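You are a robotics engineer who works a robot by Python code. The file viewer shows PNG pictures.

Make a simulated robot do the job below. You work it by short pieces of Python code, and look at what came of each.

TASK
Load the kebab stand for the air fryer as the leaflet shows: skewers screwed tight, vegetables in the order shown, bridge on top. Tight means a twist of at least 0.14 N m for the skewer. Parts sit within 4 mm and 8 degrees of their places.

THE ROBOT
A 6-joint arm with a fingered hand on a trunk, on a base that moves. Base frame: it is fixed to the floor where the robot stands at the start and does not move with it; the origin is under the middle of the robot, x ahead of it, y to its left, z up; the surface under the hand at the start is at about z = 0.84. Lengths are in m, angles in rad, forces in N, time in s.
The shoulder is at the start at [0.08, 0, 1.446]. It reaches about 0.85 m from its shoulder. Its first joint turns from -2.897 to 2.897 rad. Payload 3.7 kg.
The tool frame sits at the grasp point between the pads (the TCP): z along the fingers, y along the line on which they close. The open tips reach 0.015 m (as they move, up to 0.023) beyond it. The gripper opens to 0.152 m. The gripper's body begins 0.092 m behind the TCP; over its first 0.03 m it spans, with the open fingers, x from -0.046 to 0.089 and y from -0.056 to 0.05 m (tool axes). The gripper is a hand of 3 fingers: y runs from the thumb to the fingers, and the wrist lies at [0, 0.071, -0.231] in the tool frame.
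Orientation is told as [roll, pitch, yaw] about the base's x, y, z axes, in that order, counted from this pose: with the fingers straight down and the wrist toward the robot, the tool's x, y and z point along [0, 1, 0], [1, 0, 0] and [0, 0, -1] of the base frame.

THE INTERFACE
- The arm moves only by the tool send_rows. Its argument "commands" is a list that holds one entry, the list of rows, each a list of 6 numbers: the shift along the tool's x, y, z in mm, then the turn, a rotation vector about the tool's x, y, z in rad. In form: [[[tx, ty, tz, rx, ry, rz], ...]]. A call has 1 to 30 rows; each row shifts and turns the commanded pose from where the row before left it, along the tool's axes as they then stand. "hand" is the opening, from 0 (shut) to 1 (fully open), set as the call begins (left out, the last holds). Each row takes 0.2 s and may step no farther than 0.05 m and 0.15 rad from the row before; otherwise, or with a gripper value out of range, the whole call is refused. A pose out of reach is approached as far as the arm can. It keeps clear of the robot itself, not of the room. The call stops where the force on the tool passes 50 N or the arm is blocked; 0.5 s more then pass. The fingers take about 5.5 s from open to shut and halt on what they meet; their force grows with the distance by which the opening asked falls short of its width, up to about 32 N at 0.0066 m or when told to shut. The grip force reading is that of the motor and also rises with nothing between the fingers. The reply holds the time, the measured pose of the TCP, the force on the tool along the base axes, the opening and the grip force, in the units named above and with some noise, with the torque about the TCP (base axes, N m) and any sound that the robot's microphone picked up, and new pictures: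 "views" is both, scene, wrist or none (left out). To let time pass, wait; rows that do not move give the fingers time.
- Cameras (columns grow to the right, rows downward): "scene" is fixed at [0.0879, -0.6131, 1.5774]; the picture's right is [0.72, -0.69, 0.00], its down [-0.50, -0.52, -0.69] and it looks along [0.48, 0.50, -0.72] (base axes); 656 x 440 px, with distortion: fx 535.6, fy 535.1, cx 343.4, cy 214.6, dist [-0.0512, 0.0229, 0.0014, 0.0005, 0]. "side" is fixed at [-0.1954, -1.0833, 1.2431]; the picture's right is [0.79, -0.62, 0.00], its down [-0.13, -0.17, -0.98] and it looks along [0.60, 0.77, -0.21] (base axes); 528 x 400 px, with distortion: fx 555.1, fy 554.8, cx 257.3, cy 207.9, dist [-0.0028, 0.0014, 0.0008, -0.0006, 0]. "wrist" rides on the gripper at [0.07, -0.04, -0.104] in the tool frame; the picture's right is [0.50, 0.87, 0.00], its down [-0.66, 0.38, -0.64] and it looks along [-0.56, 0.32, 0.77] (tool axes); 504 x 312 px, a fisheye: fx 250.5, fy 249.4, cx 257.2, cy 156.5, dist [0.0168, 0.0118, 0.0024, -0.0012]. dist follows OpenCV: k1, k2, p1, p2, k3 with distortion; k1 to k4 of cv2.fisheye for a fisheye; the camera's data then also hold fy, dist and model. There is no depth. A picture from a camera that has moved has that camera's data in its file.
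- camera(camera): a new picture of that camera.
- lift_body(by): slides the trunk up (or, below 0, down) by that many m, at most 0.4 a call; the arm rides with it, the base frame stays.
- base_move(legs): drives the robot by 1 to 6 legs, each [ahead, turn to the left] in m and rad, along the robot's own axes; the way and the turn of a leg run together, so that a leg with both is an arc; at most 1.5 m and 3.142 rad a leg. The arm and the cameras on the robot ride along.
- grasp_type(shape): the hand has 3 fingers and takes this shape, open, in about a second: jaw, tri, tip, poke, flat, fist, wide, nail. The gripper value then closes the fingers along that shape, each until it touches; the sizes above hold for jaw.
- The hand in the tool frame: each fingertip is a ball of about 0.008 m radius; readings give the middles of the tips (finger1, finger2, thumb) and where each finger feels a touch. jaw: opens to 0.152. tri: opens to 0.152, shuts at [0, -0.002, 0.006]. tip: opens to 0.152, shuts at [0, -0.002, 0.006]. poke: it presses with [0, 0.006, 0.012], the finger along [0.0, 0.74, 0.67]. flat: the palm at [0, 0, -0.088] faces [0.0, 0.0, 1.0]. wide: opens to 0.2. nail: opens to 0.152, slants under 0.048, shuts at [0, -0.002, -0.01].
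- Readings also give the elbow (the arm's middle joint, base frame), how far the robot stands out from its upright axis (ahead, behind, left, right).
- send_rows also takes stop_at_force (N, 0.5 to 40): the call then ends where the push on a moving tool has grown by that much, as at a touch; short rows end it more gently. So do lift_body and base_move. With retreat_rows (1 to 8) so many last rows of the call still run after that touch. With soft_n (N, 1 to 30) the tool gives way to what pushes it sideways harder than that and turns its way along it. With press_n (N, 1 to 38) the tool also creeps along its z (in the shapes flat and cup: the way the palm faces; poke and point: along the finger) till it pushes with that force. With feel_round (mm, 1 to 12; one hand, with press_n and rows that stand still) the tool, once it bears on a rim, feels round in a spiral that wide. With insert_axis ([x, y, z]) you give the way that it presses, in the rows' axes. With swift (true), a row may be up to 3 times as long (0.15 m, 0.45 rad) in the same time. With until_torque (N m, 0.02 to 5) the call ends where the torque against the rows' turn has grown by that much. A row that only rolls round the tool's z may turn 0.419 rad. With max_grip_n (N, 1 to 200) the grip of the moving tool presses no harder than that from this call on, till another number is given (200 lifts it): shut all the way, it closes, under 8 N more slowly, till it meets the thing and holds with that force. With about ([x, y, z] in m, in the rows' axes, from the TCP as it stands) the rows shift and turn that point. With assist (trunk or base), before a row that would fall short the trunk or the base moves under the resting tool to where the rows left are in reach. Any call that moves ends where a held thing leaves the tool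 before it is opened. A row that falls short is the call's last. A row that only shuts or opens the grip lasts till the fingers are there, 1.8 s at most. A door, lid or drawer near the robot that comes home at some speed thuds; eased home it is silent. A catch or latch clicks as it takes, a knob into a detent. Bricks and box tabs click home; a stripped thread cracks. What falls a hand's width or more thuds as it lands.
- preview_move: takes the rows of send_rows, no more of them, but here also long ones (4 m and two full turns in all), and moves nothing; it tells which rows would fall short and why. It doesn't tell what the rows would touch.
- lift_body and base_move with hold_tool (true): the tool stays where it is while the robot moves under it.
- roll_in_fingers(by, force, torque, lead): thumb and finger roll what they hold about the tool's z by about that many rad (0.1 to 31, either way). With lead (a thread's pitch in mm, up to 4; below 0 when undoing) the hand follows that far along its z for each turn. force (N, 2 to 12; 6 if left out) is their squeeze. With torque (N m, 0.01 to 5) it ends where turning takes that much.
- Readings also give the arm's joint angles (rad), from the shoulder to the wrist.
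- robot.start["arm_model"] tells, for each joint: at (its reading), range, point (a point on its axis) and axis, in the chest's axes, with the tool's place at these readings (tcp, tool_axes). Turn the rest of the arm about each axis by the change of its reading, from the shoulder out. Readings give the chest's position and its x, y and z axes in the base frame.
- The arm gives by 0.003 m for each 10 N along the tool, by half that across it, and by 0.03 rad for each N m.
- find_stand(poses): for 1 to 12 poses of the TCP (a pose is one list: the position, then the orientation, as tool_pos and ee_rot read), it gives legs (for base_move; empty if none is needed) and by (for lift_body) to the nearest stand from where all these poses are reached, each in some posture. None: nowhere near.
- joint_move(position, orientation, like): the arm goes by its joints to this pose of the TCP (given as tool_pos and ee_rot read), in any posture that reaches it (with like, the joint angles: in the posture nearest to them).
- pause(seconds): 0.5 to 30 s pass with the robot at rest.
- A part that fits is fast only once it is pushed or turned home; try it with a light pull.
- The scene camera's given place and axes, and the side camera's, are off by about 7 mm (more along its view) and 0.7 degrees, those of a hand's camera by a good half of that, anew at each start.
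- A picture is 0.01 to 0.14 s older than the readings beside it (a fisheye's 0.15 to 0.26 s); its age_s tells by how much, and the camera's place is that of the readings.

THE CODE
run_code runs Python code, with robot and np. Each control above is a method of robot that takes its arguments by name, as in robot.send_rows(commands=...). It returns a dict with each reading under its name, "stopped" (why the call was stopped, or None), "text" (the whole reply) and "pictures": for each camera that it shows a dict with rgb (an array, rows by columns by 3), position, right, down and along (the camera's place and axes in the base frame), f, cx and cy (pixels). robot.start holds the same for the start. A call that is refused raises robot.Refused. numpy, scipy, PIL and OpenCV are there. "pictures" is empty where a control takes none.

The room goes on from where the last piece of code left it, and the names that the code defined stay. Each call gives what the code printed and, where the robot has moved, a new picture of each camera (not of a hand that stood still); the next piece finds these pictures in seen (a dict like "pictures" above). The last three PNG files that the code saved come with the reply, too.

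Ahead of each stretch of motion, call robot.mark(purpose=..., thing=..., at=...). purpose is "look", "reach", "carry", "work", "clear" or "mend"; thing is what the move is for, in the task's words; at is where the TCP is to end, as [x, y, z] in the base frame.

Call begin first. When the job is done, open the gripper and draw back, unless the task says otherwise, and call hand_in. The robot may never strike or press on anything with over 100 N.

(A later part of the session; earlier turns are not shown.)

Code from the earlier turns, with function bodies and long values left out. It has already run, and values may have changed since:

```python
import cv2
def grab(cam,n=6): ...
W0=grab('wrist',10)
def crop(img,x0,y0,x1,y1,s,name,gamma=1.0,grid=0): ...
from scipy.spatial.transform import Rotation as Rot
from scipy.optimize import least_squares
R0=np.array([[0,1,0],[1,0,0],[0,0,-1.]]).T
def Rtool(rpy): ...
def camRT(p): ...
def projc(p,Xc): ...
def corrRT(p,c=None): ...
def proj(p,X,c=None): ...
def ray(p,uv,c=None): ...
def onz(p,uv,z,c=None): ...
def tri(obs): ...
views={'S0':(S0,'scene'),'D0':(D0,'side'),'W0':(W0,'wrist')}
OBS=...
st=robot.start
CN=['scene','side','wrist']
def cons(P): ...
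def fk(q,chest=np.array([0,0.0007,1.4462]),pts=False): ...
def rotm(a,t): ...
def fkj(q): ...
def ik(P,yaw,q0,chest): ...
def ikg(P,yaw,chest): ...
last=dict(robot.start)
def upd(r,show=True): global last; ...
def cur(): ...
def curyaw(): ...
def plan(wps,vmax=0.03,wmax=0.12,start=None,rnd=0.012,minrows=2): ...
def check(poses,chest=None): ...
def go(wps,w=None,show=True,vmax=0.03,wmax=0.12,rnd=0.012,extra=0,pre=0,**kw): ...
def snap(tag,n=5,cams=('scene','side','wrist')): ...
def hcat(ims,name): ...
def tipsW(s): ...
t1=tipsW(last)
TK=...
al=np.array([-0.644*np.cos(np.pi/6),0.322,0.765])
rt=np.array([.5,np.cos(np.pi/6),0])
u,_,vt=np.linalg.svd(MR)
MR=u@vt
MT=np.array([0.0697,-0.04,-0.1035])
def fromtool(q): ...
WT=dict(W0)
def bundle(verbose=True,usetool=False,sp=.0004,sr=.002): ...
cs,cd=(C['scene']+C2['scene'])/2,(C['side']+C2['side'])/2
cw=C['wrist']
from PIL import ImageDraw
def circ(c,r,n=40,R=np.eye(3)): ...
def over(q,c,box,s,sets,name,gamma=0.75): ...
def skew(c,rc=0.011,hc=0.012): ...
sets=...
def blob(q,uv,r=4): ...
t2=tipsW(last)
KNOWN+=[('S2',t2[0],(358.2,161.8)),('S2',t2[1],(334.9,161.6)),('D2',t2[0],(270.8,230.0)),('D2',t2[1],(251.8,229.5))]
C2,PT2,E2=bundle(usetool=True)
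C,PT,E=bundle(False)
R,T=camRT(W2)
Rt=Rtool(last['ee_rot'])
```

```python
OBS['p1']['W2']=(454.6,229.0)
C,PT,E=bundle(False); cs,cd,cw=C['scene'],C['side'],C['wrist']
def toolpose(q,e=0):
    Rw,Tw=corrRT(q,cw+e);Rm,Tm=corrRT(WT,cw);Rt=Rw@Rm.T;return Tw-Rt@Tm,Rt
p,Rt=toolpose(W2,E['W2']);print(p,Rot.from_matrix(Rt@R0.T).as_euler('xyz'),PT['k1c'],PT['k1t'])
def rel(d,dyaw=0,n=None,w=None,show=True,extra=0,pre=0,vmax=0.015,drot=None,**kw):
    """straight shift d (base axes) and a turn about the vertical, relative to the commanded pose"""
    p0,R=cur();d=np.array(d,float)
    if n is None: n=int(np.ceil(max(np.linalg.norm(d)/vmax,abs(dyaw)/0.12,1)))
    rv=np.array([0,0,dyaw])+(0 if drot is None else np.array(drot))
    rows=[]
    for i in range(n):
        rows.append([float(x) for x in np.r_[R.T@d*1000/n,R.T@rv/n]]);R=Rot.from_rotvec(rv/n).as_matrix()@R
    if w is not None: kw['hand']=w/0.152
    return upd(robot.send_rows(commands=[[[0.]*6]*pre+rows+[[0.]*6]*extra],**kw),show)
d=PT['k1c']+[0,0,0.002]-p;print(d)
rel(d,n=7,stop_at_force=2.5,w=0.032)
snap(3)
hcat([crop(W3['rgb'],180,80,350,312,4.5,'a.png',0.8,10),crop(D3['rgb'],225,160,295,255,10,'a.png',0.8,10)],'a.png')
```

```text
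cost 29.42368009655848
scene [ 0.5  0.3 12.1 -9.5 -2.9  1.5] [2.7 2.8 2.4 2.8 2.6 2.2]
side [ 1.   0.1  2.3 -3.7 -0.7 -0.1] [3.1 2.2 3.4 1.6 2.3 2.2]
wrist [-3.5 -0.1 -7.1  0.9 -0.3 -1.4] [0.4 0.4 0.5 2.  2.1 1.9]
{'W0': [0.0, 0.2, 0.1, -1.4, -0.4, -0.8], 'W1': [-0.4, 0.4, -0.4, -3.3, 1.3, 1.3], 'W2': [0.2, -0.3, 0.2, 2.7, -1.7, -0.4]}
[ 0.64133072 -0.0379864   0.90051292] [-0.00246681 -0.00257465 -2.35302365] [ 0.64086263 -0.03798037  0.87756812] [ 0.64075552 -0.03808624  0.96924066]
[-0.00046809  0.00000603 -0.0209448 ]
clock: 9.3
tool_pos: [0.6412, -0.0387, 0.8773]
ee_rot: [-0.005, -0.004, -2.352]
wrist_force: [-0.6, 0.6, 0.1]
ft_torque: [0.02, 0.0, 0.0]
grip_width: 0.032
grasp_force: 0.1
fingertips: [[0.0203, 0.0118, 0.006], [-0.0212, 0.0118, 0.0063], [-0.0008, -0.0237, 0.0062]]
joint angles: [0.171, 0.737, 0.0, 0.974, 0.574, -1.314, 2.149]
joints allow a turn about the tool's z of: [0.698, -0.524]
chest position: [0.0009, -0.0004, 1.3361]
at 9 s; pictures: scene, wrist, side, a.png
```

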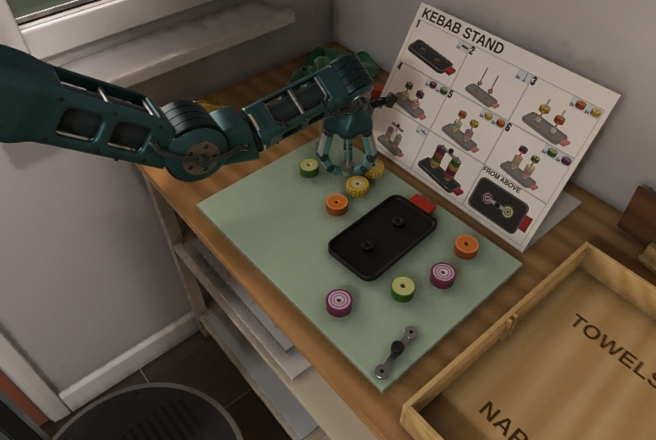

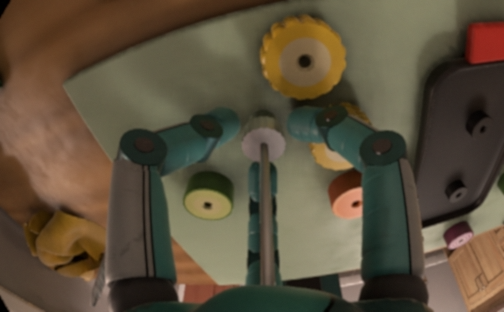

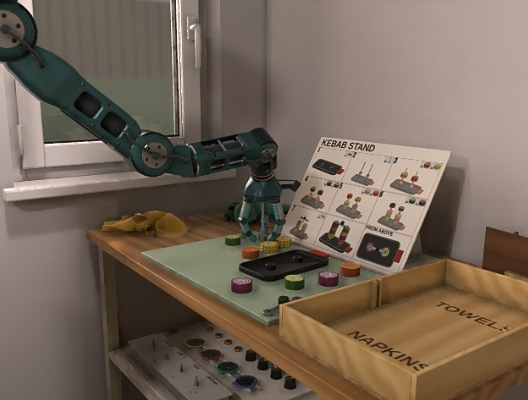

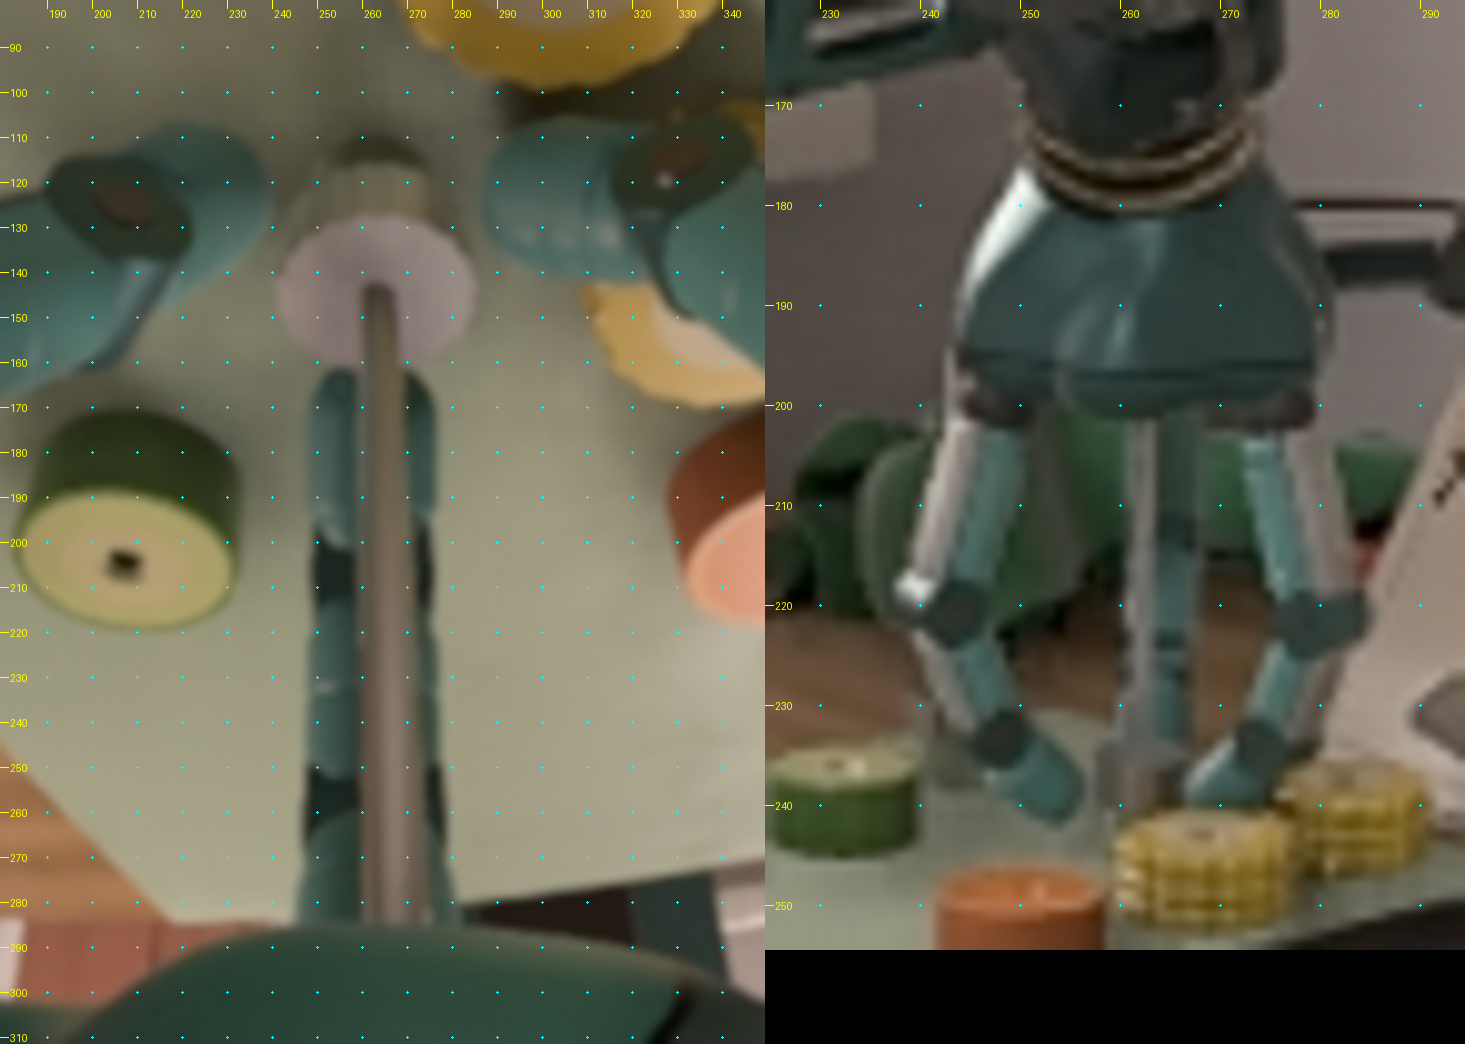

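```python
upd(robot.send_rows(commands=[[[0.]*6]],hand=0,max_grip_n=16))
snap(4,3,('wrist',))
assert 0.018<last['grip_width']<0.027
robot.mark(purpose='carry',thing='first skewer',at=[0.5285,-0.2053,0.892])
rel([0,0,0.036],n=6,stop_at_force=8)
snap(5)
hcat([crop(W4['rgb'],210,80,320,312,4,'a.png',0.8,10),crop(W5['rgb'],210,80,320,312,4,'a.png',0.8,10),crop(D5['rgb'],235,180,285,255,12,'a.png',0.8,10)],'a.png')
```

```text
clock: 10.6
tool_pos: [0.641, -0.0388, 0.877]
ee_rot: [-0.004, -0.004, -2.352]
wrist_force: [-0.3, -0.6, 0.3]
mean force: [0.1, 0.0, 0.32]
ft_torque: [0.04, -0.01, -0.01]
grip_width: 0.0219
grasp_force: 15.6
fingertips: [[0.0148, 0.009, 0.0048], [-0.016, 0.0093, 0.005], [-0.0004, -0.0186, 0.0046]]
touch: [[0.0109, 0.0056, 0.0052], [-0.0109, 0.0054, 0.005], [-0.0002, -0.0119, 0.0054]]
joint angles: [0.171, 0.737, 0.0, 0.976, 0.574, -1.314, 2.149]
joints allow a turn about the tool's z of: [0.698, -0.524]
chest position: [0.0009, -0.0004, 1.3361]
clock: 12.4
tool_pos: [0.641, -0.0367, 0.9149]
ee_rot: [-0.004, -0.004, -2.352]
wrist_force: [0.2, -0.2, -0.6]
ft_torque: [0.01, 0.0, 0.01]
grip_width: 0.0219
grasp_force: 15.7
fingertips: [[0.0148, 0.009, 0.0048], [-0.016, 0.0093, 0.005], [-0.0004, -0.0186, 0.0046]]
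touch: [[0.0112, 0.0059, 0.0051], [-0.0106, 0.0064, 0.0053], [-0.0002, -0.012, 0.0048]]
joint angles: [0.169, 0.745, 0.0, 1.094, 0.56, -1.422, 2.22]
joints allow a turn about the tool's z of: [0.698, -0.873]
chest position: [0.0008, -0.0005, 1.3361]
at 12 s; pictures: scene, wrist, side, a.png
```

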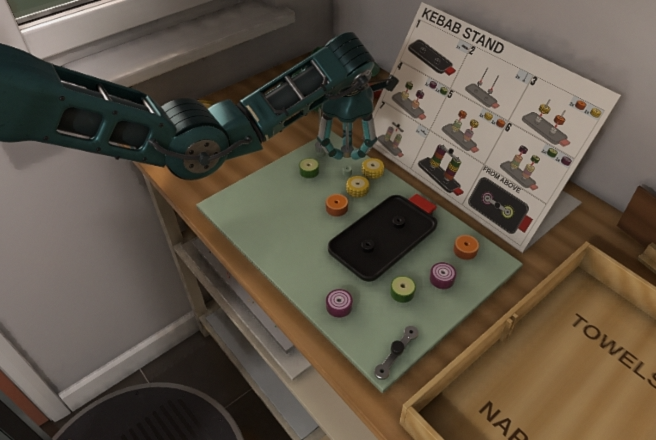

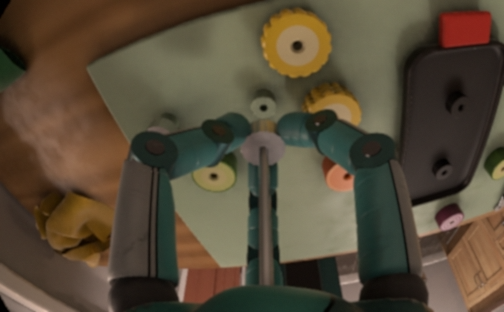

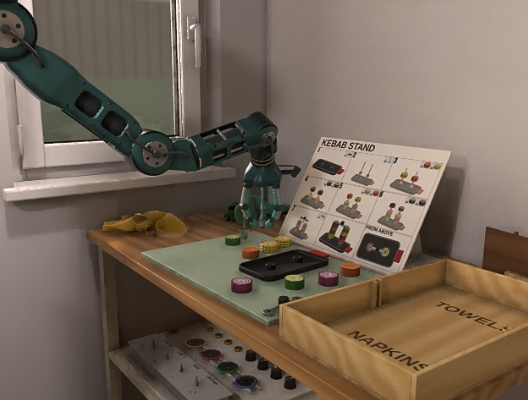

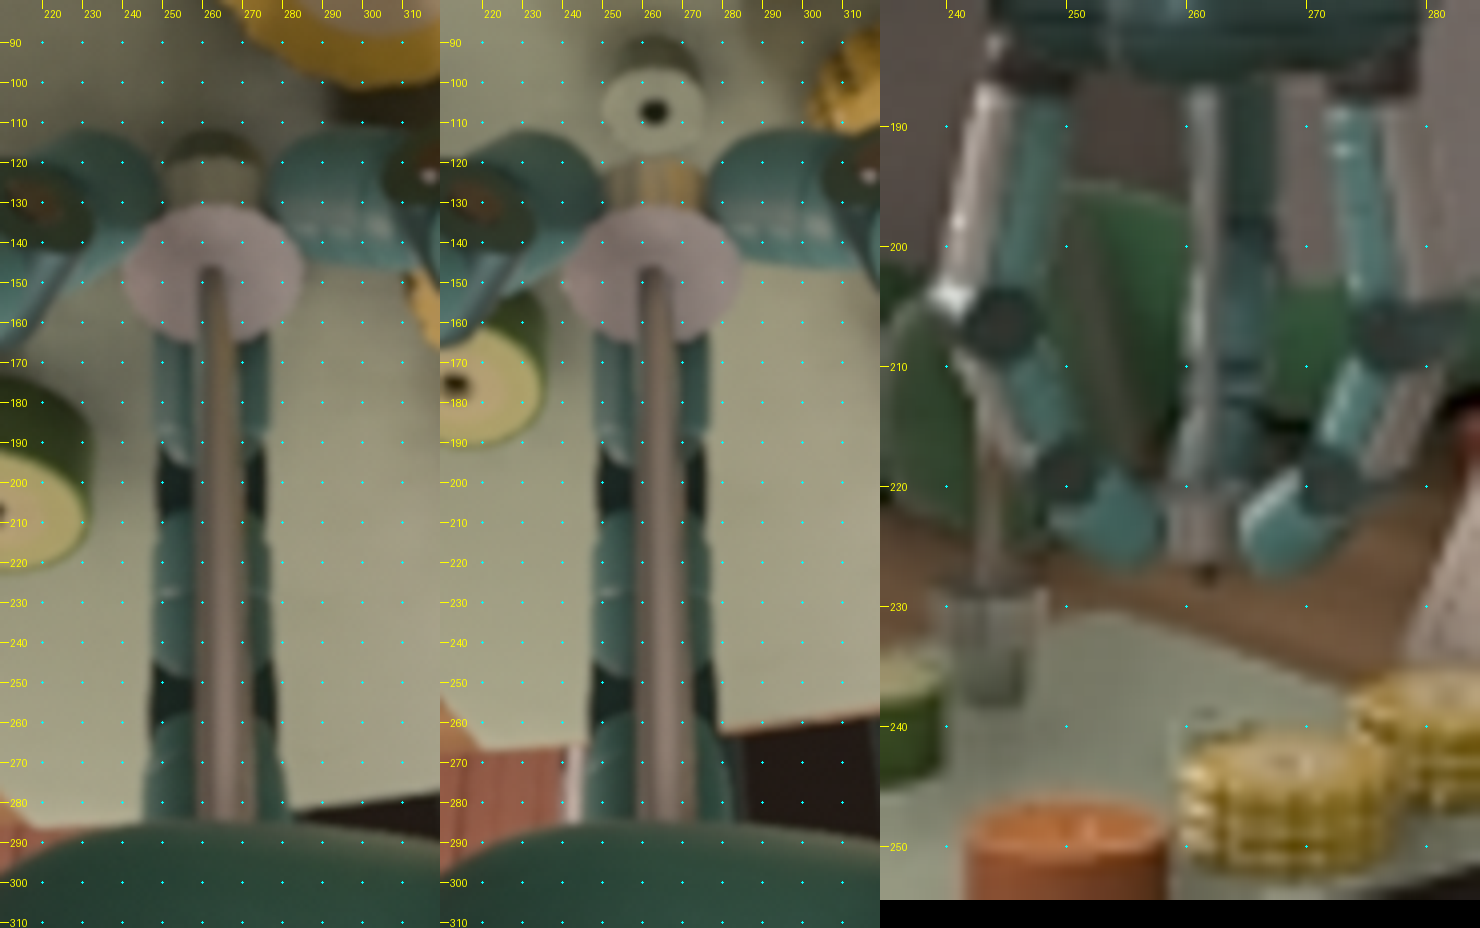

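```python
for q in (W3,W4,W5):
    p,Rt=toolpose(q);print(p.round(4),Rot.from_matrix(Rt@R0.T).as_euler('xyz').round(4),q['state']['tool_pos'])
print(blob(W5,(263,107.3),6),onz(W5,blob(W5,(263,107.3),6),0.8645,cw))
go([(*PT['bA'][:2],0.914,-112)],vmax=0.028)
snap(6)
sets=[circ(PT['bA'],0.011),circ(PT['bB'],0.011),[PT['bA'],PT['bB']]]
over(W6,cw,(150,0,330,180),6,sets,'a.png',0.6)
hcat([crop(S6['rgb'],335,195,405,260,10,'b.png',0.6,10),crop(D6['rgb'],245,225,305,275,12,'b.png',0.6,10)],'b.png')
```

```text
[ 0.6401 -0.0366  0.8785] [-0.0051 -0.004  -2.3517] [0.6412, -0.0387, 0.8773]
[ 0.6398 -0.0367  0.8782] [-0.005  -0.0044 -2.3515] [0.641, -0.0388, 0.877]
[ 0.6413 -0.0369  0.9147] [-0.0045 -0.0036 -2.3522] [0.641, -0.0367, 0.9149]
(263.16, 107.56) [ 0.63840306 -0.03717764  0.8645    ]
clock: 14.8
tool_pos: [0.5274, -0.2045, 0.9128]
ee_rot: [0.008, 0.007, -1.955]
wrist_force: [1.1, -0.6, -0.6]
ft_torque: [-0.01, 0.01, 0.01]
grip_width: 0.0219
grasp_force: 15.4
fingertips: [[0.0148, 0.009, 0.0048], [-0.016, 0.0093, 0.005], [-0.0004, -0.0186, 0.0046]]
touch: [[0.0113, 0.0057, 0.0041], [-0.0104, 0.0054, 0.0047], [-0.0001, -0.0124, 0.0054]]
joint angles: [0.574, 0.672, 0.0, 1.229, 0.75, -1.936, 1.646]
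joints allow a turn about the tool's z of: [1.396, 0.0]
chest position: [0.0007, -0.0006, 1.3361]
at 15 s; pictures: scene, wrist, side, a.png, b.png
```

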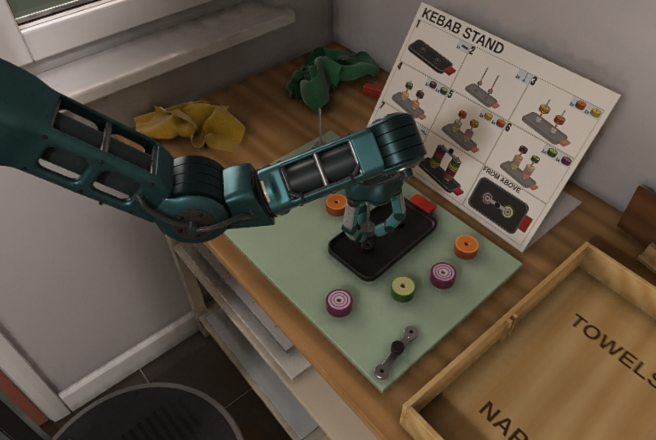

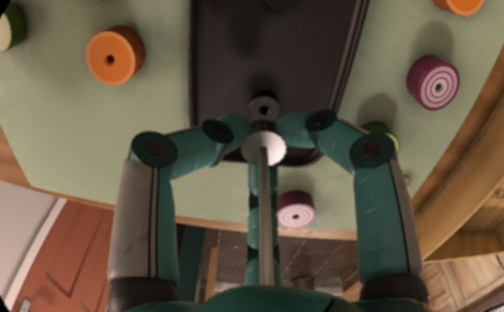

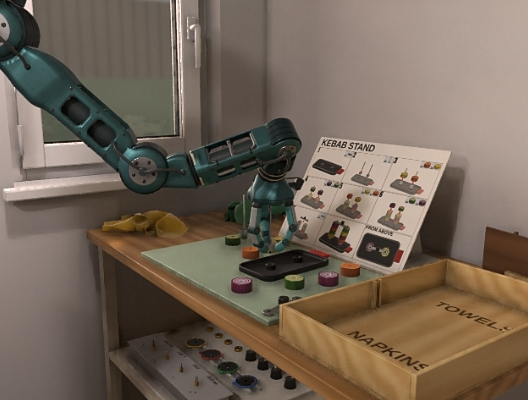

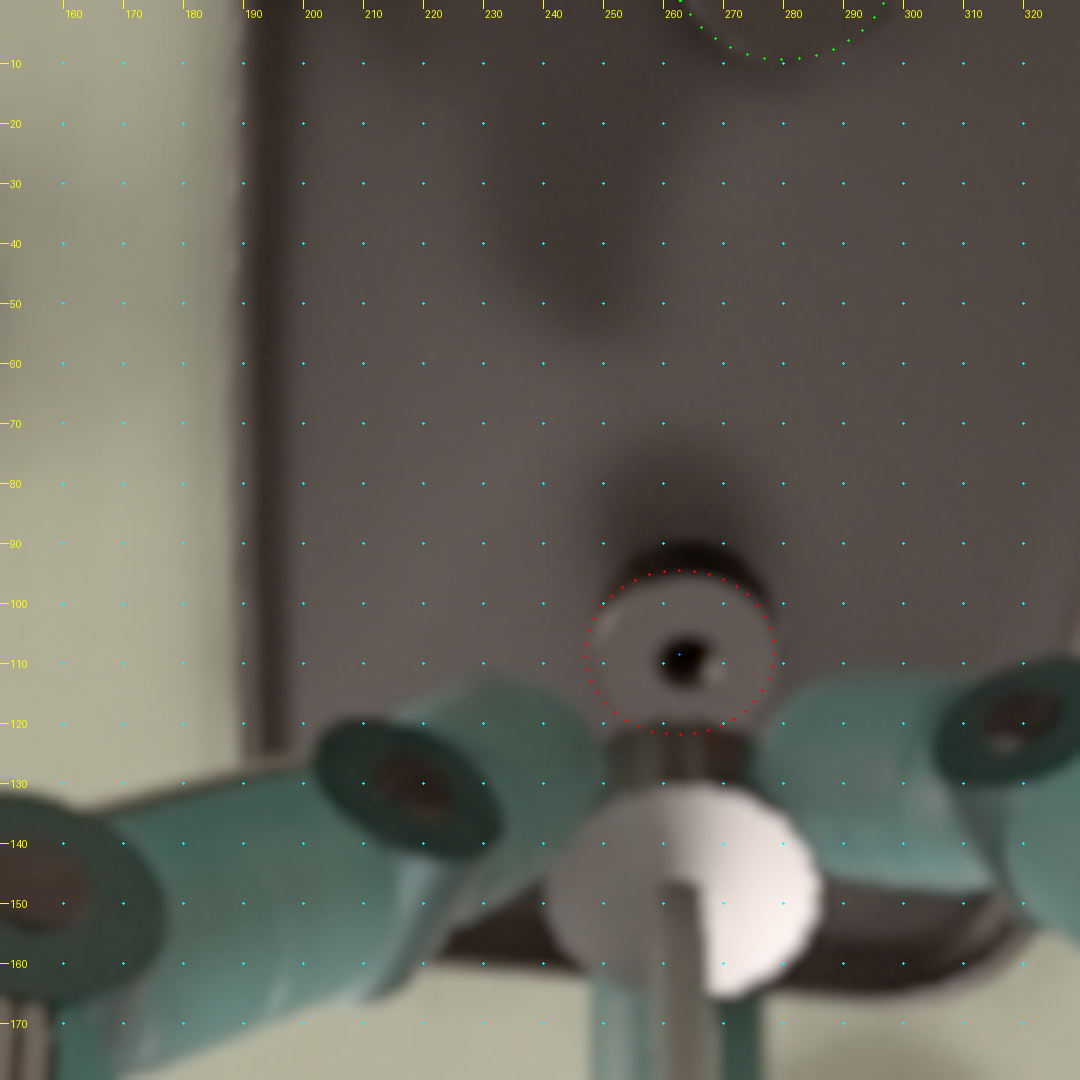

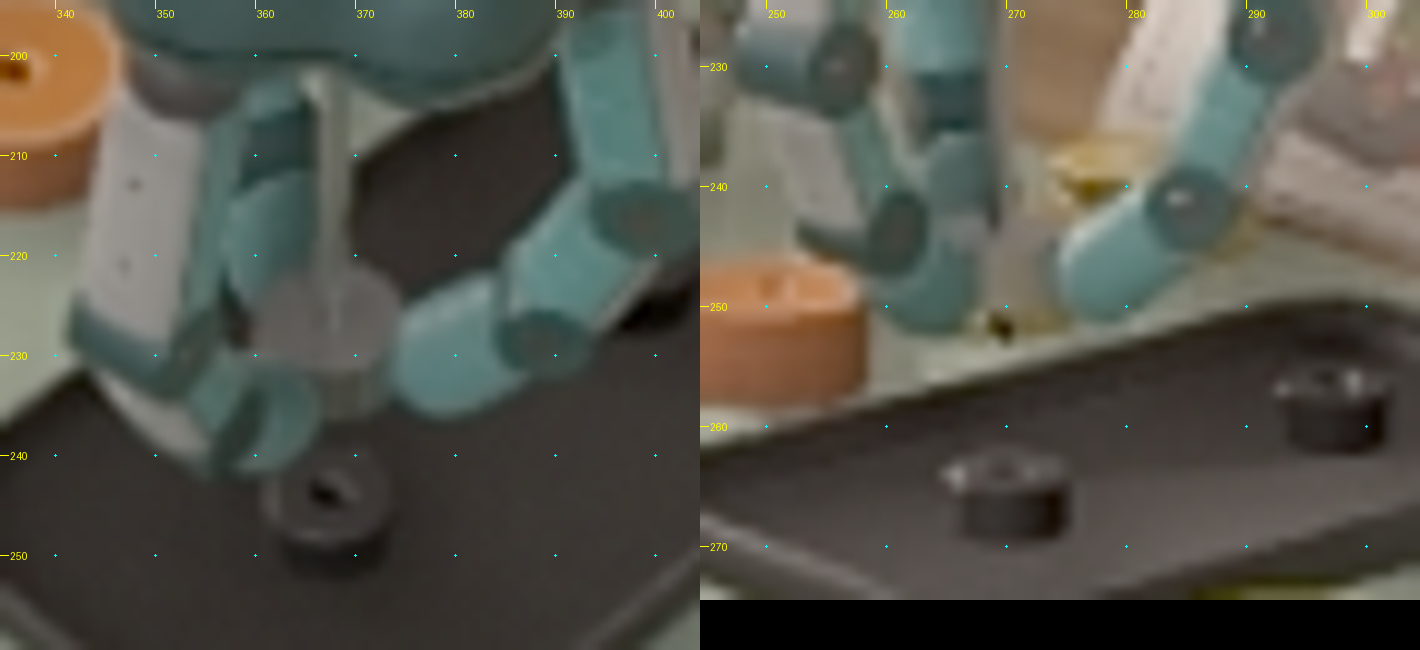

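```python
from scipy.ndimage import map_coordinates
def samp(img,uv): return np.stack([map_coordinates(img[...,k],[uv[...,1],uv[...,0]],order=1,mode='nearest') for k in range(3)],-1)
def fitcirc(q,c,cen,r,free_r=True,search=3.5,mask=None,n=72,thr=1.5):
    """fit a level circle at height cen[2] to the edges in a picture"""
    img=q['rgb'];cen=np.array(cen,float)
    for it,sr in enumerate((search,search*.7,1.8,1.5)):
        X=circ(cen,r,n);uv=proj(q,X,c);t=np.roll(uv,-1,0)-np.roll(uv,1,0);nn=np.c_[t[:,1],-t[:,0]];nn/=np.linalg.norm(nn,axis=1)[:,None]
        s=np.linspace(-sr,sr,41);pts=uv[:,None]+nn[:,None]*s[None,:,None]
        g=np.linalg.norm(samp(img,pts+.7*nn[:,None])-samp(img,pts-.7*nn[:,None]),axis=2)
        j=g.argmax(1);gm=g.max(1);ok=(j>0)&(j<40)&(gm>thr)&(uv[:,0]>2)&(uv[:,1]>2)&(uv[:,0]<img.shape[1]-3)&(uv[:,1]<img.shape[0]-3)
        if mask is not None: ok&=mask(uv)
        e=pts[np.arange(n),j]
        def f(x):
            d=((proj(q,circ([x[0],x[1],cen[2]],x[2],n),c)-e)*nn).sum(1)[ok]
            return np.r_[d,(x[2]-r)*(10 if free_r else 1e5)]
        o=least_squares(f,[cen[0],cen[1],r],loss='cauchy',f_scale=.5,x_scale=.001);cen[:2]=o.x[:2]
        if free_r: r=o.x[2]
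    return cen,r,int(ok.sum()),float(np.median(np.abs(o.fun)))
def inT(q):
    t=dict(WT);t['rgb']=q['rgb'];return t
for q in (W4,W5,W6):
    print('collar',fitcirc(inT(q),cw,[0,0,0.0],0.012,mask=lambda uv:~((abs(uv[:,0]-263)<8)&(uv[:,1]>150))))
b=fitcirc(W6,cw,onz(W6,(264.3,109.8),0.868,cw),0.011,mask=lambda uv:uv[:,1]<117,search=2);print('boss',b,onz(W6,(264.3,109.8),0.868,cw),PT['bA'])
for k in ('o1','p2','p1'):
    print(k,fitcirc(W6,cw,PT[k],0.019),PT[k])
p,Rt=toolpose(W6);print(p,Rot.from_matrix(Rt@R0.T).as_euler('xyz'))
print('fixed cams: collar',tri([(S6,(367.4,225.9),cs),(W6,(262.7,147.3),cw)]),'boss',tri([(S6,(367.3,244.0),cs),(W6,(264.3,109.8),cw)]))
```

```text
collar (array([-0.00104757,  0.00036752,  0.        ]), np.float64(0.012376888346905706), 63, 0.20341027311877174)
collar (array([-0.00111818,  0.00032499,  0.        ]), np.float64(0.012340101156368723), 63, 0.1877408035084595)
collar (array([-0.00111821,  0.00073292,  0.        ]), np.float64(0.01252595385196936), 60, 0.15124764492001463)
boss (array([ 0.52858101, -0.20580013,  0.868     ]), np.float64(0.010533963356985764), 52, 0.31985105601281666) [ 0.52800287 -0.206224    0.868     ] [ 0.52878956 -0.20504943  0.86803692]
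o1 (array([ 0.55824697, -0.09527571,  0.87036697]), np.float64(0.020093631338534063), 72, 0.08009669432555146) [ 0.55938214 -0.09445836  0.87036697]
p2 (array([ 0.57427197, -0.33460786,  0.87011526]), np.float64(0.017778529363435186), 72, 0.07724921258882851) [ 0.57499529 -0.33256132  0.87011526]
p1 (array([ 0.41484178, -0.2560894 ,  0.87010277]), np.float64(0.019410659493122127), 72, 0.28116500217047363) [ 0.41527829 -0.25503348  0.87010277]
[ 0.52891061 -0.20447473  0.91325358] [ 0.00695966  0.0041182  -1.95572909]
fixed cams: collar [ 0.52893934 -0.20379532  0.91342739] boss [ 0.52850677 -0.20577264  0.86933869]
at 15 s; pictures: none, as the robot has not moved
```

```python
rel([0,-0.0013,-0.014],drot=[-0.007,-0.005,0],n=3)
snap(7)
p,Rt=toolpose(W7);print(p,Rot.from_matrix(Rt@R0.T).as_euler('xyz'))
stud=p+Rt@[-0.0005,0.0002,0.02];print('stud',stud)
b=fitcirc(W7,cw,[0.5283,-0.206,0.868],0.0106,free_r=False,mask=lambda uv:uv[:,1]<117,search=2);print('boss',b)
c0=[stud[0],stud[1],0.868]
over(W7,cw,(220,80,310,180),10,[circ(c0,0.0106),circ(c0,0.004,16)],'a.png',0.6)
hcat([crop(S7['rgb'],335,195,405,260,10,'b.png',0.6,10),crop(D7['rgb'],245,225,305,275,12,'b.png',0.6,10)],'b.png')
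```

```text
clock: 15.8
tool_pos: [0.5277, -0.2066, 0.8975]
ee_rot: [0.01, -0.007, -1.954]
wrist_force: [0.3, -0.1, -0.8]
ft_torque: [-0.01, -0.02, 0.01]
grip_width: 0.0219
grasp_force: 15.9
fingertips: [[0.0148, 0.009, 0.0048], [-0.016, 0.0093, 0.005], [-0.0004, -0.0186, 0.0046]]
touch: [[0.0111, 0.0062, 0.0049], [-0.0111, 0.0058, 0.0052], [0.0006, -0.0115, 0.0049]]
joint angles: [0.572, 0.665, 0.0, 1.19, 0.726, -1.899, 1.607]
joints allow a turn about the tool's z of: [1.396, -0.175]
chest position: [0.0009, -0.0004, 1.3361]
[ 0.52789349 -0.2067075   0.89870289] [ 0.01165937 -0.00517739 -1.95634185]
stud [ 0.52753213 -0.20688846  0.87869972]
boss (array([ 0.52887899, -0.20474526,  0.868     ]), 0.0106, 31, 0.17018454119823234)
at 16 s; pictures: scene, wrist, side, a.png, b.png
```

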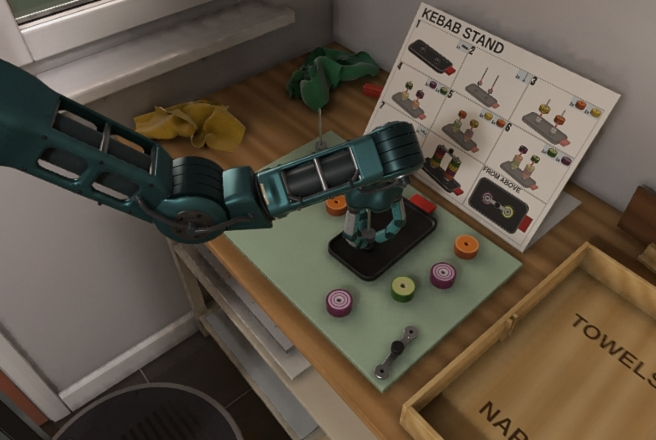

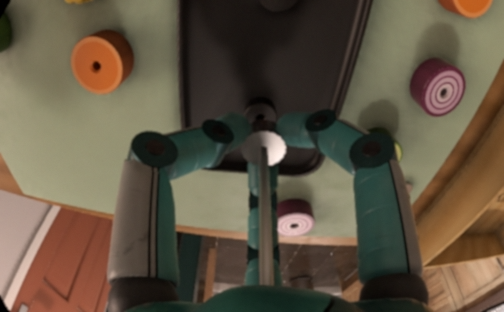

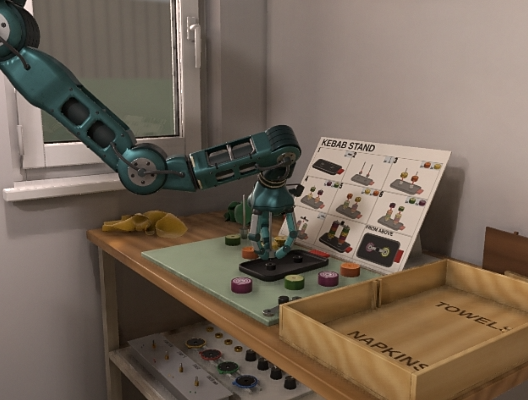

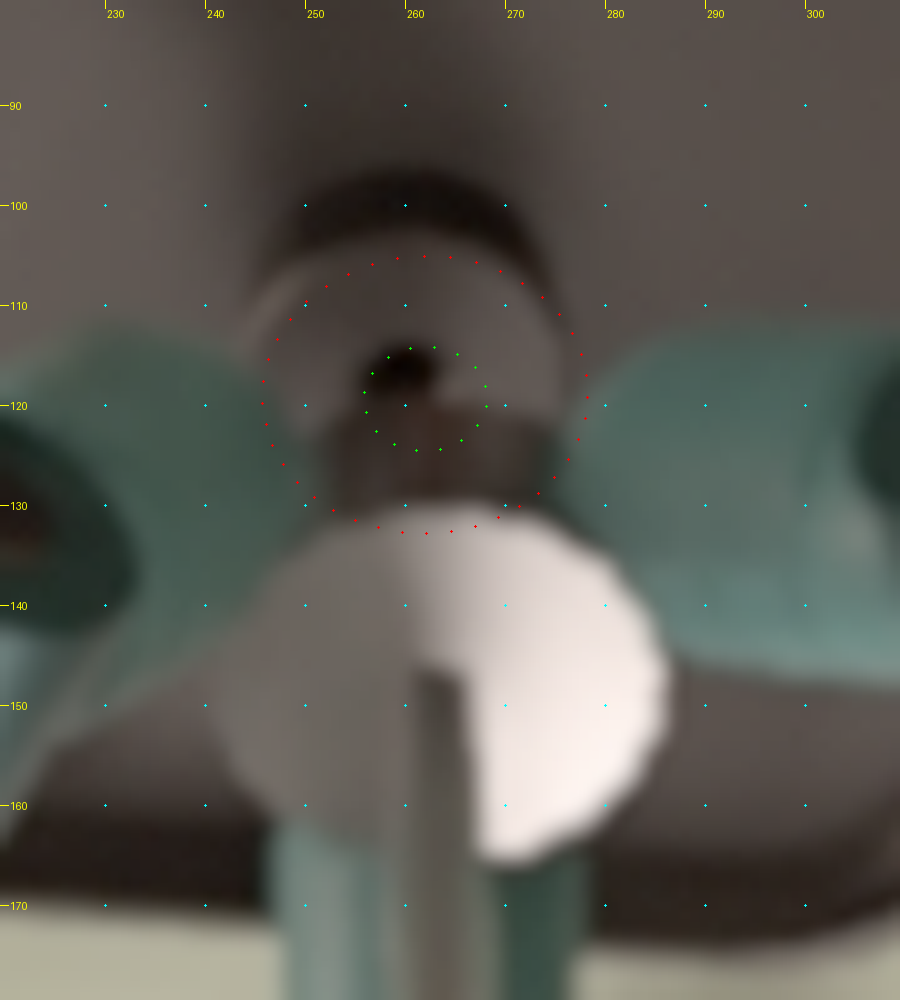

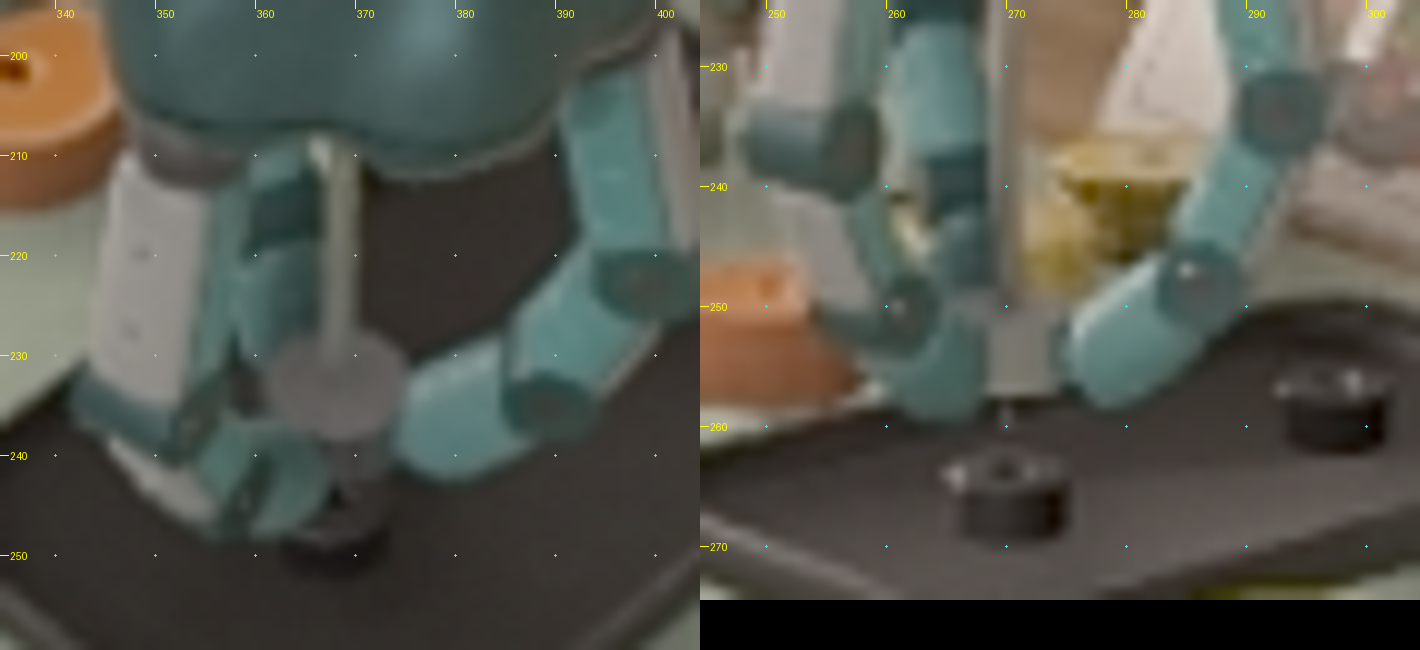

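```python
def relp(steps,w=None,show=True,extra=0,pre=0,**kw):
    """steps: list of (dx,dy,dz[,dyaw]) in mm / rad along base axes"""
    p0,R=cur();rows=[]
    for s in steps:
        rv=np.array([0,0,s[3] if len(s)>3 else 0.])
        rows.append([float(x) for x in np.r_[R.T@np.array(s[:3],float),0,0,-rv[2]]]);R=Rot.from_rotvec(rv).as_matrix()@R
    if w is not None: kw['hand']=w/0.152
    return upd(robot.send_rows(commands=[[[0.]*6]*pre+rows+[[0.]*6]*extra],**kw),show)
relp([(0.6,0.9,-3),(0.5,0.7,-3),(0,0,-2.5)]+[(0,0,-1.2)]*8,stop_at_force=3)
snap(8)
p,Rt=toolpose(W8);print(p,Rot.from_matrix(Rt@R0.T).as_euler('xyz'))
stud=p+Rt@[-0.0005,0.0002,0.02];print('stud',stud)
c0=np.array([stud[0],stud[1],0.868])
over(W8,cw,(220,80,310,180),10,[circ(c0,0.0106),circ(c0-[0,0,0.011],0.0106)],'a.png',0.6)
hcat([crop(S8['rgb'],335,195,405,260,10,'b.png',0.6,10),crop(D8['rgb'],245,215,305,275,12,'b.png',0.6,10)],'b.png')
```

```text
clock: 18.3
tool_pos: [0.5295, -0.2058, 0.8861]
ee_rot: [0.01, -0.005, -1.954]
wrist_force: [-0.4, 0.6, 0.1]
ft_torque: [0.02, 0.04, 0.0]
grip_width: 0.0219
grasp_force: 16.3
fingertips: [[0.0148, 0.009, 0.0048], [-0.016, 0.0093, 0.005], [-0.0004, -0.0186, 0.0046]]
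touch: [[0.0109, 0.0065, 0.0057], [-0.0113, 0.0054, 0.0047], [-0.0001, -0.0122, 0.0045]]
joint angles: [0.569, 0.66, 0.0, 1.152, 0.717, -1.864, 1.58]
joints allow a turn about the tool's z of: [1.396, -0.349]
chest position: [0.0005, -0.0004, 1.3361]
stopped in row 10: the force on the tool changed by as much as was asked; the commanded pose now lies on the row's line, as far along as the tool got
[ 0.52883779 -0.20545926  0.88453957] [ 0.01057603 -0.00424932 -1.95527471]
stud [ 0.52846349 -0.20561526  0.86453643]
at 18 s; pictures: scene, wrist, side, a.png, b.png
```

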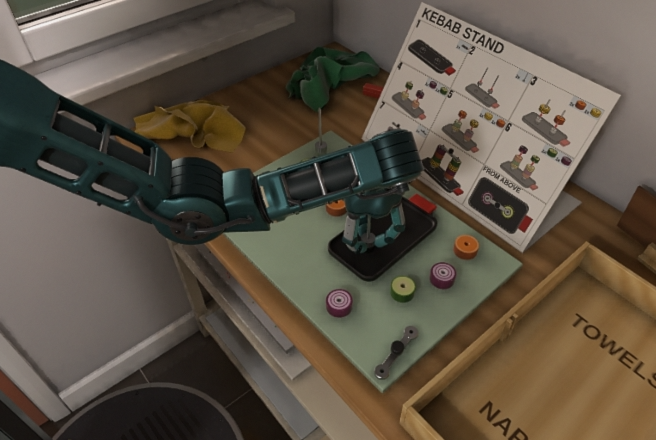

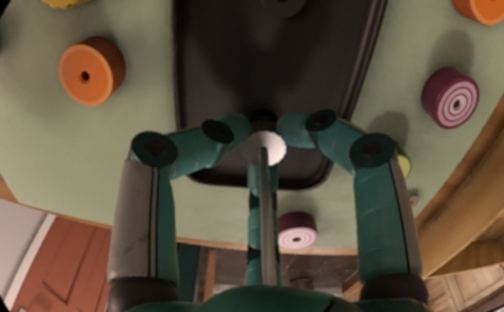

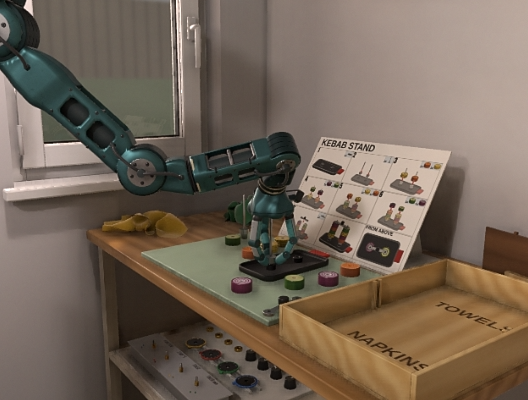

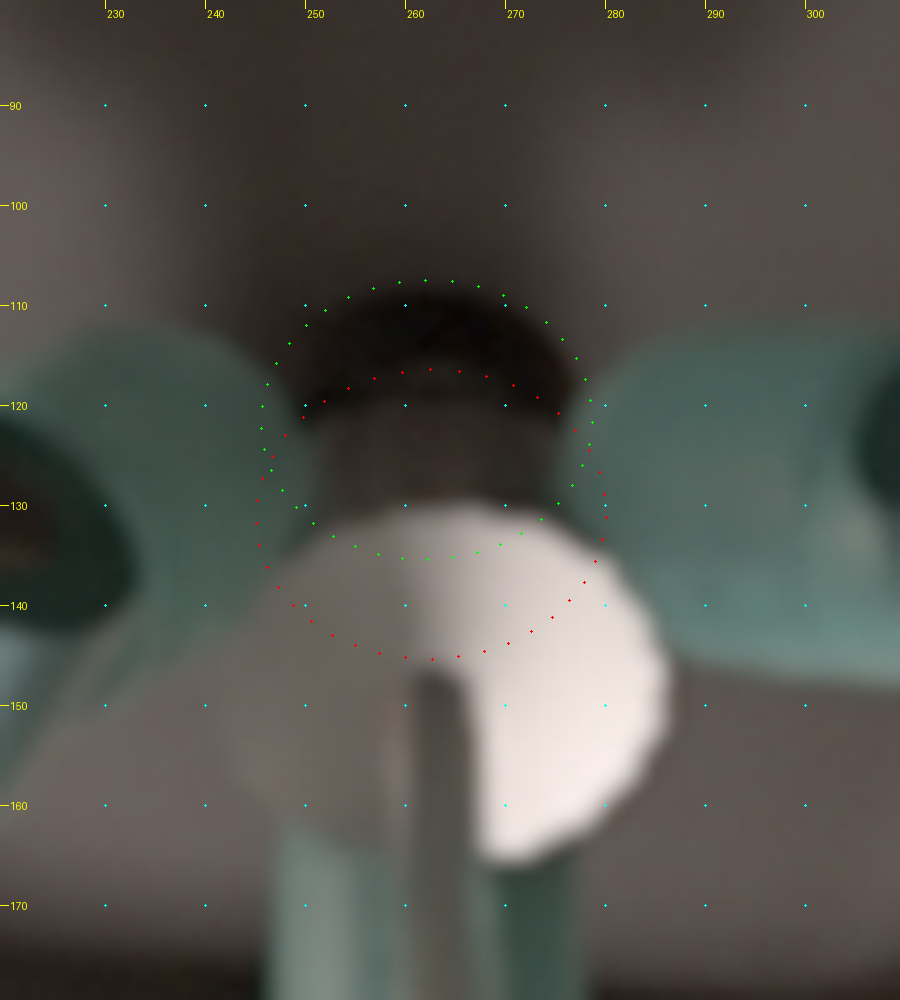

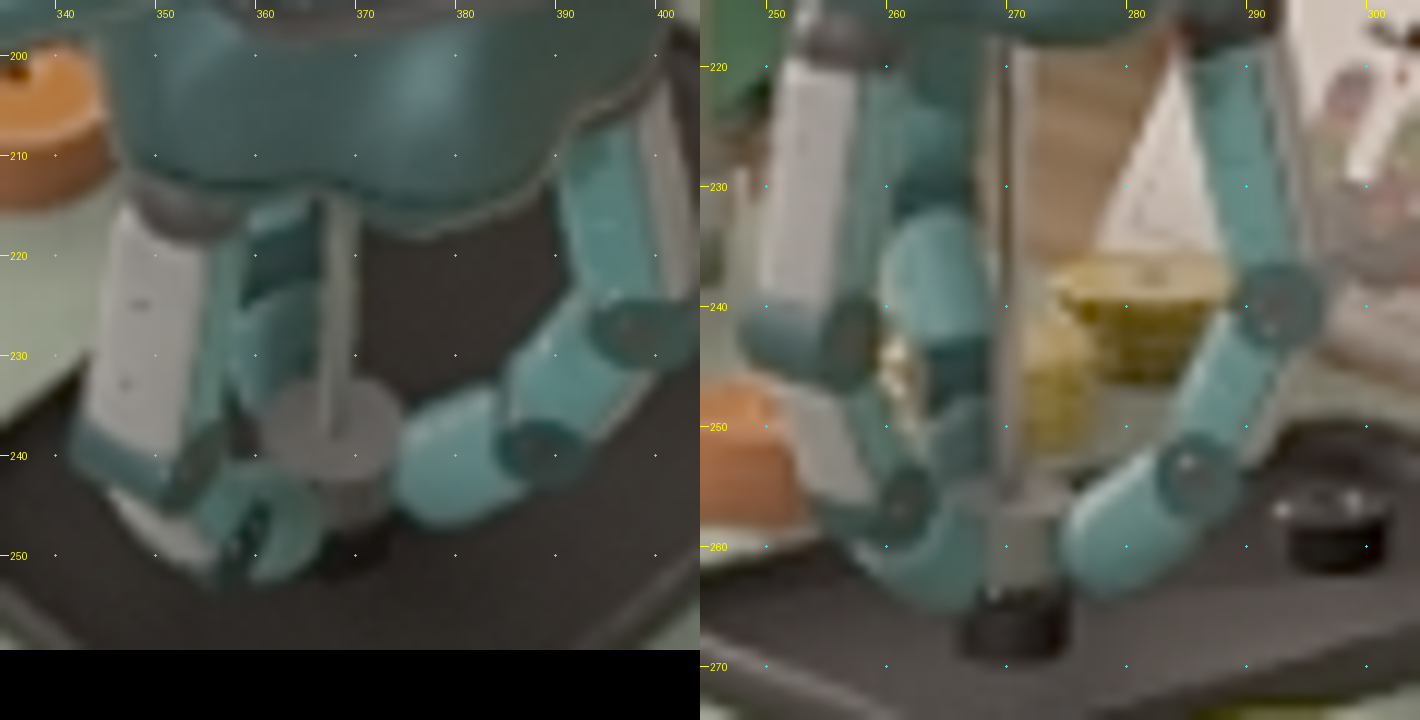

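```python
robot.mark(purpose='work',thing='first skewer',at=[0.5287,-0.2055,0.881])
upd(robot.send_rows(commands=[[[0,0,0,0,0,0.13]]*10],press_n=3,until_torque=0.18))
snap(9)
p,Rt=toolpose(W9);print(p,Rot.from_matrix(Rt@R0.T).as_euler('xyz'))
hcat([crop(W9['rgb'],220,80,310,220,5,'b.png',0.6,10),crop(S9['rgb'],340,195,395,260,10,'b.png',0.6,10),crop(D9['rgb'],250,215,290,275,12,'b.png',0.6,10)],'b.png')
```

```text
clock: 20.8
tool_pos: [0.5294, -0.2057, 0.8856]
ee_rot: [0.006, 0.013, 3.026]
wrist_force: [-1.6, -1.9, 3.2]
ft_torque: [-0.02, 0.02, 0.0]
grip_width: 0.022
grasp_force: 15.9
fingertips: [[0.0148, 0.009, 0.0048], [-0.016, 0.0093, 0.005], [-0.0004, -0.0186, 0.0046]]
touch: [[0.0113, 0.0059, 0.0056], [-0.011, 0.0056, 0.0052], [-0.0007, -0.0121, 0.0052]]
joint angles: [0.48, 0.421, 0.0, 1.573, 0.239, -1.323, 2.798]
joints allow a turn about the tool's z of: [0.175, -1.571]
chest position: [0.0004, -0.0003, 1.3361]
[ 0.52862477 -0.2063475   0.88445464] [0.00373024 0.01235029 3.0248049 ]
at 21 s; pictures: scene, wrist, side, b.png
```

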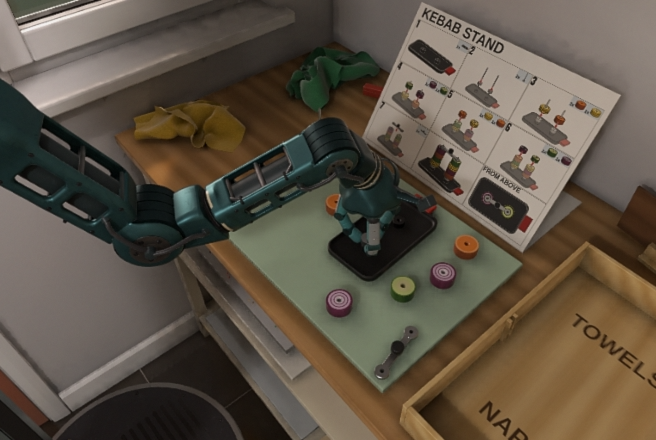

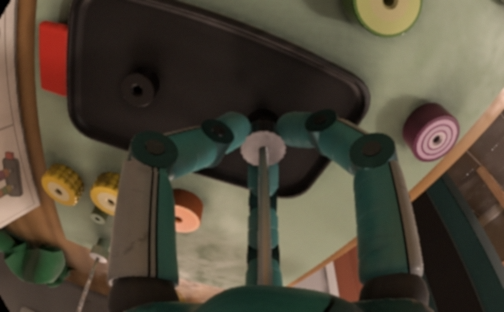

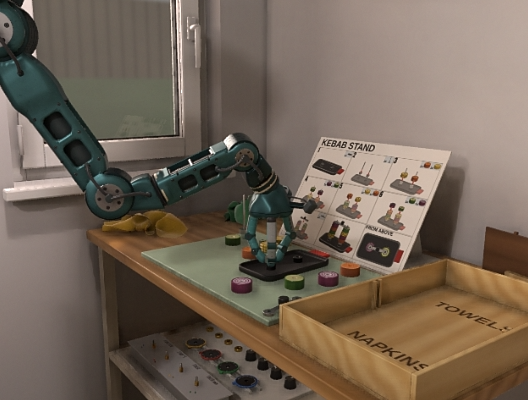

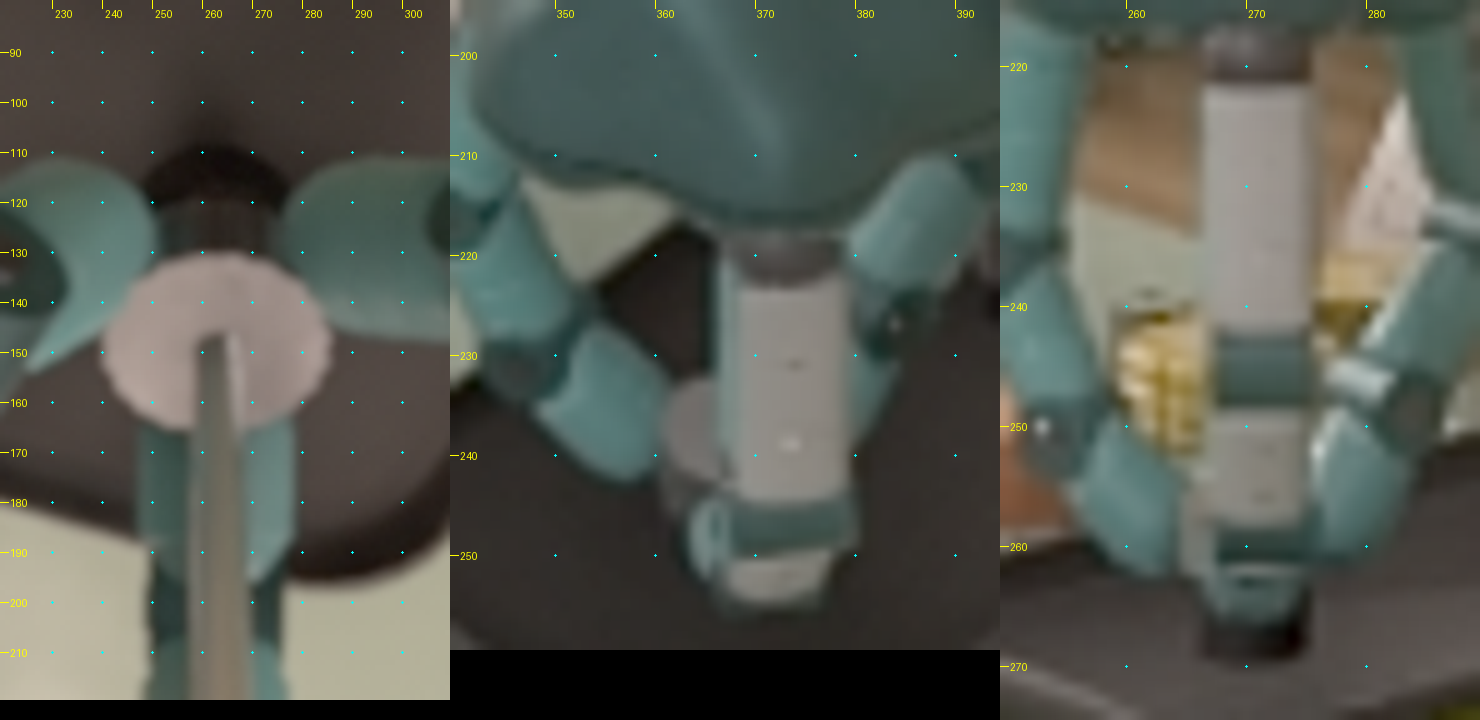

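```python
r=upd(robot.roll_in_fingers(by=6.5,force=10,torque=0.19,lead=1.0))
snap(10)
p,Rt=toolpose(W10);print(p,Rot.from_matrix(Rt@R0.T).as_euler('xyz'))
hcat([crop(W10['rgb'],220,80,310,220,5,'b.png',0.6,10),crop(S10['rgb'],340,195,395,260,10,'b.png',0.6,10),crop(D10['rgb'],250,215,290,275,12,'b.png',0.6,10)],'b.png')
```

```text
clock: 65.1
tool_pos: [0.529, -0.206, 0.8843]
ee_rot: [0.014, -0.01, -2.43]
wrist_force: [-0.7, 0.7, 0.0]
mean force: [-0.06, -0.1, 0.62]
ft_torque: [-0.04, -0.04, -0.02]
grip_width: 0.0309
grasp_force: 0.1
fingertips: [[0.0204, 0.0111, 0.0069], [-0.0199, 0.0119, 0.0068], [-0.0002, -0.0234, 0.0055]]
joint angles: [0.562, 0.548, 0.0, 1.351, 0.653, -1.635, 1.995]
chest position: [0.0007, -0.0005, 1.3361]
fingers rolled: 6.493
strokes: 7
[ 0.52805105 -0.20565618  0.88140305] [ 0.01158777 -0.00752017 -2.42872187]
at 65 s; pictures: scene, wrist, side, b.png
```

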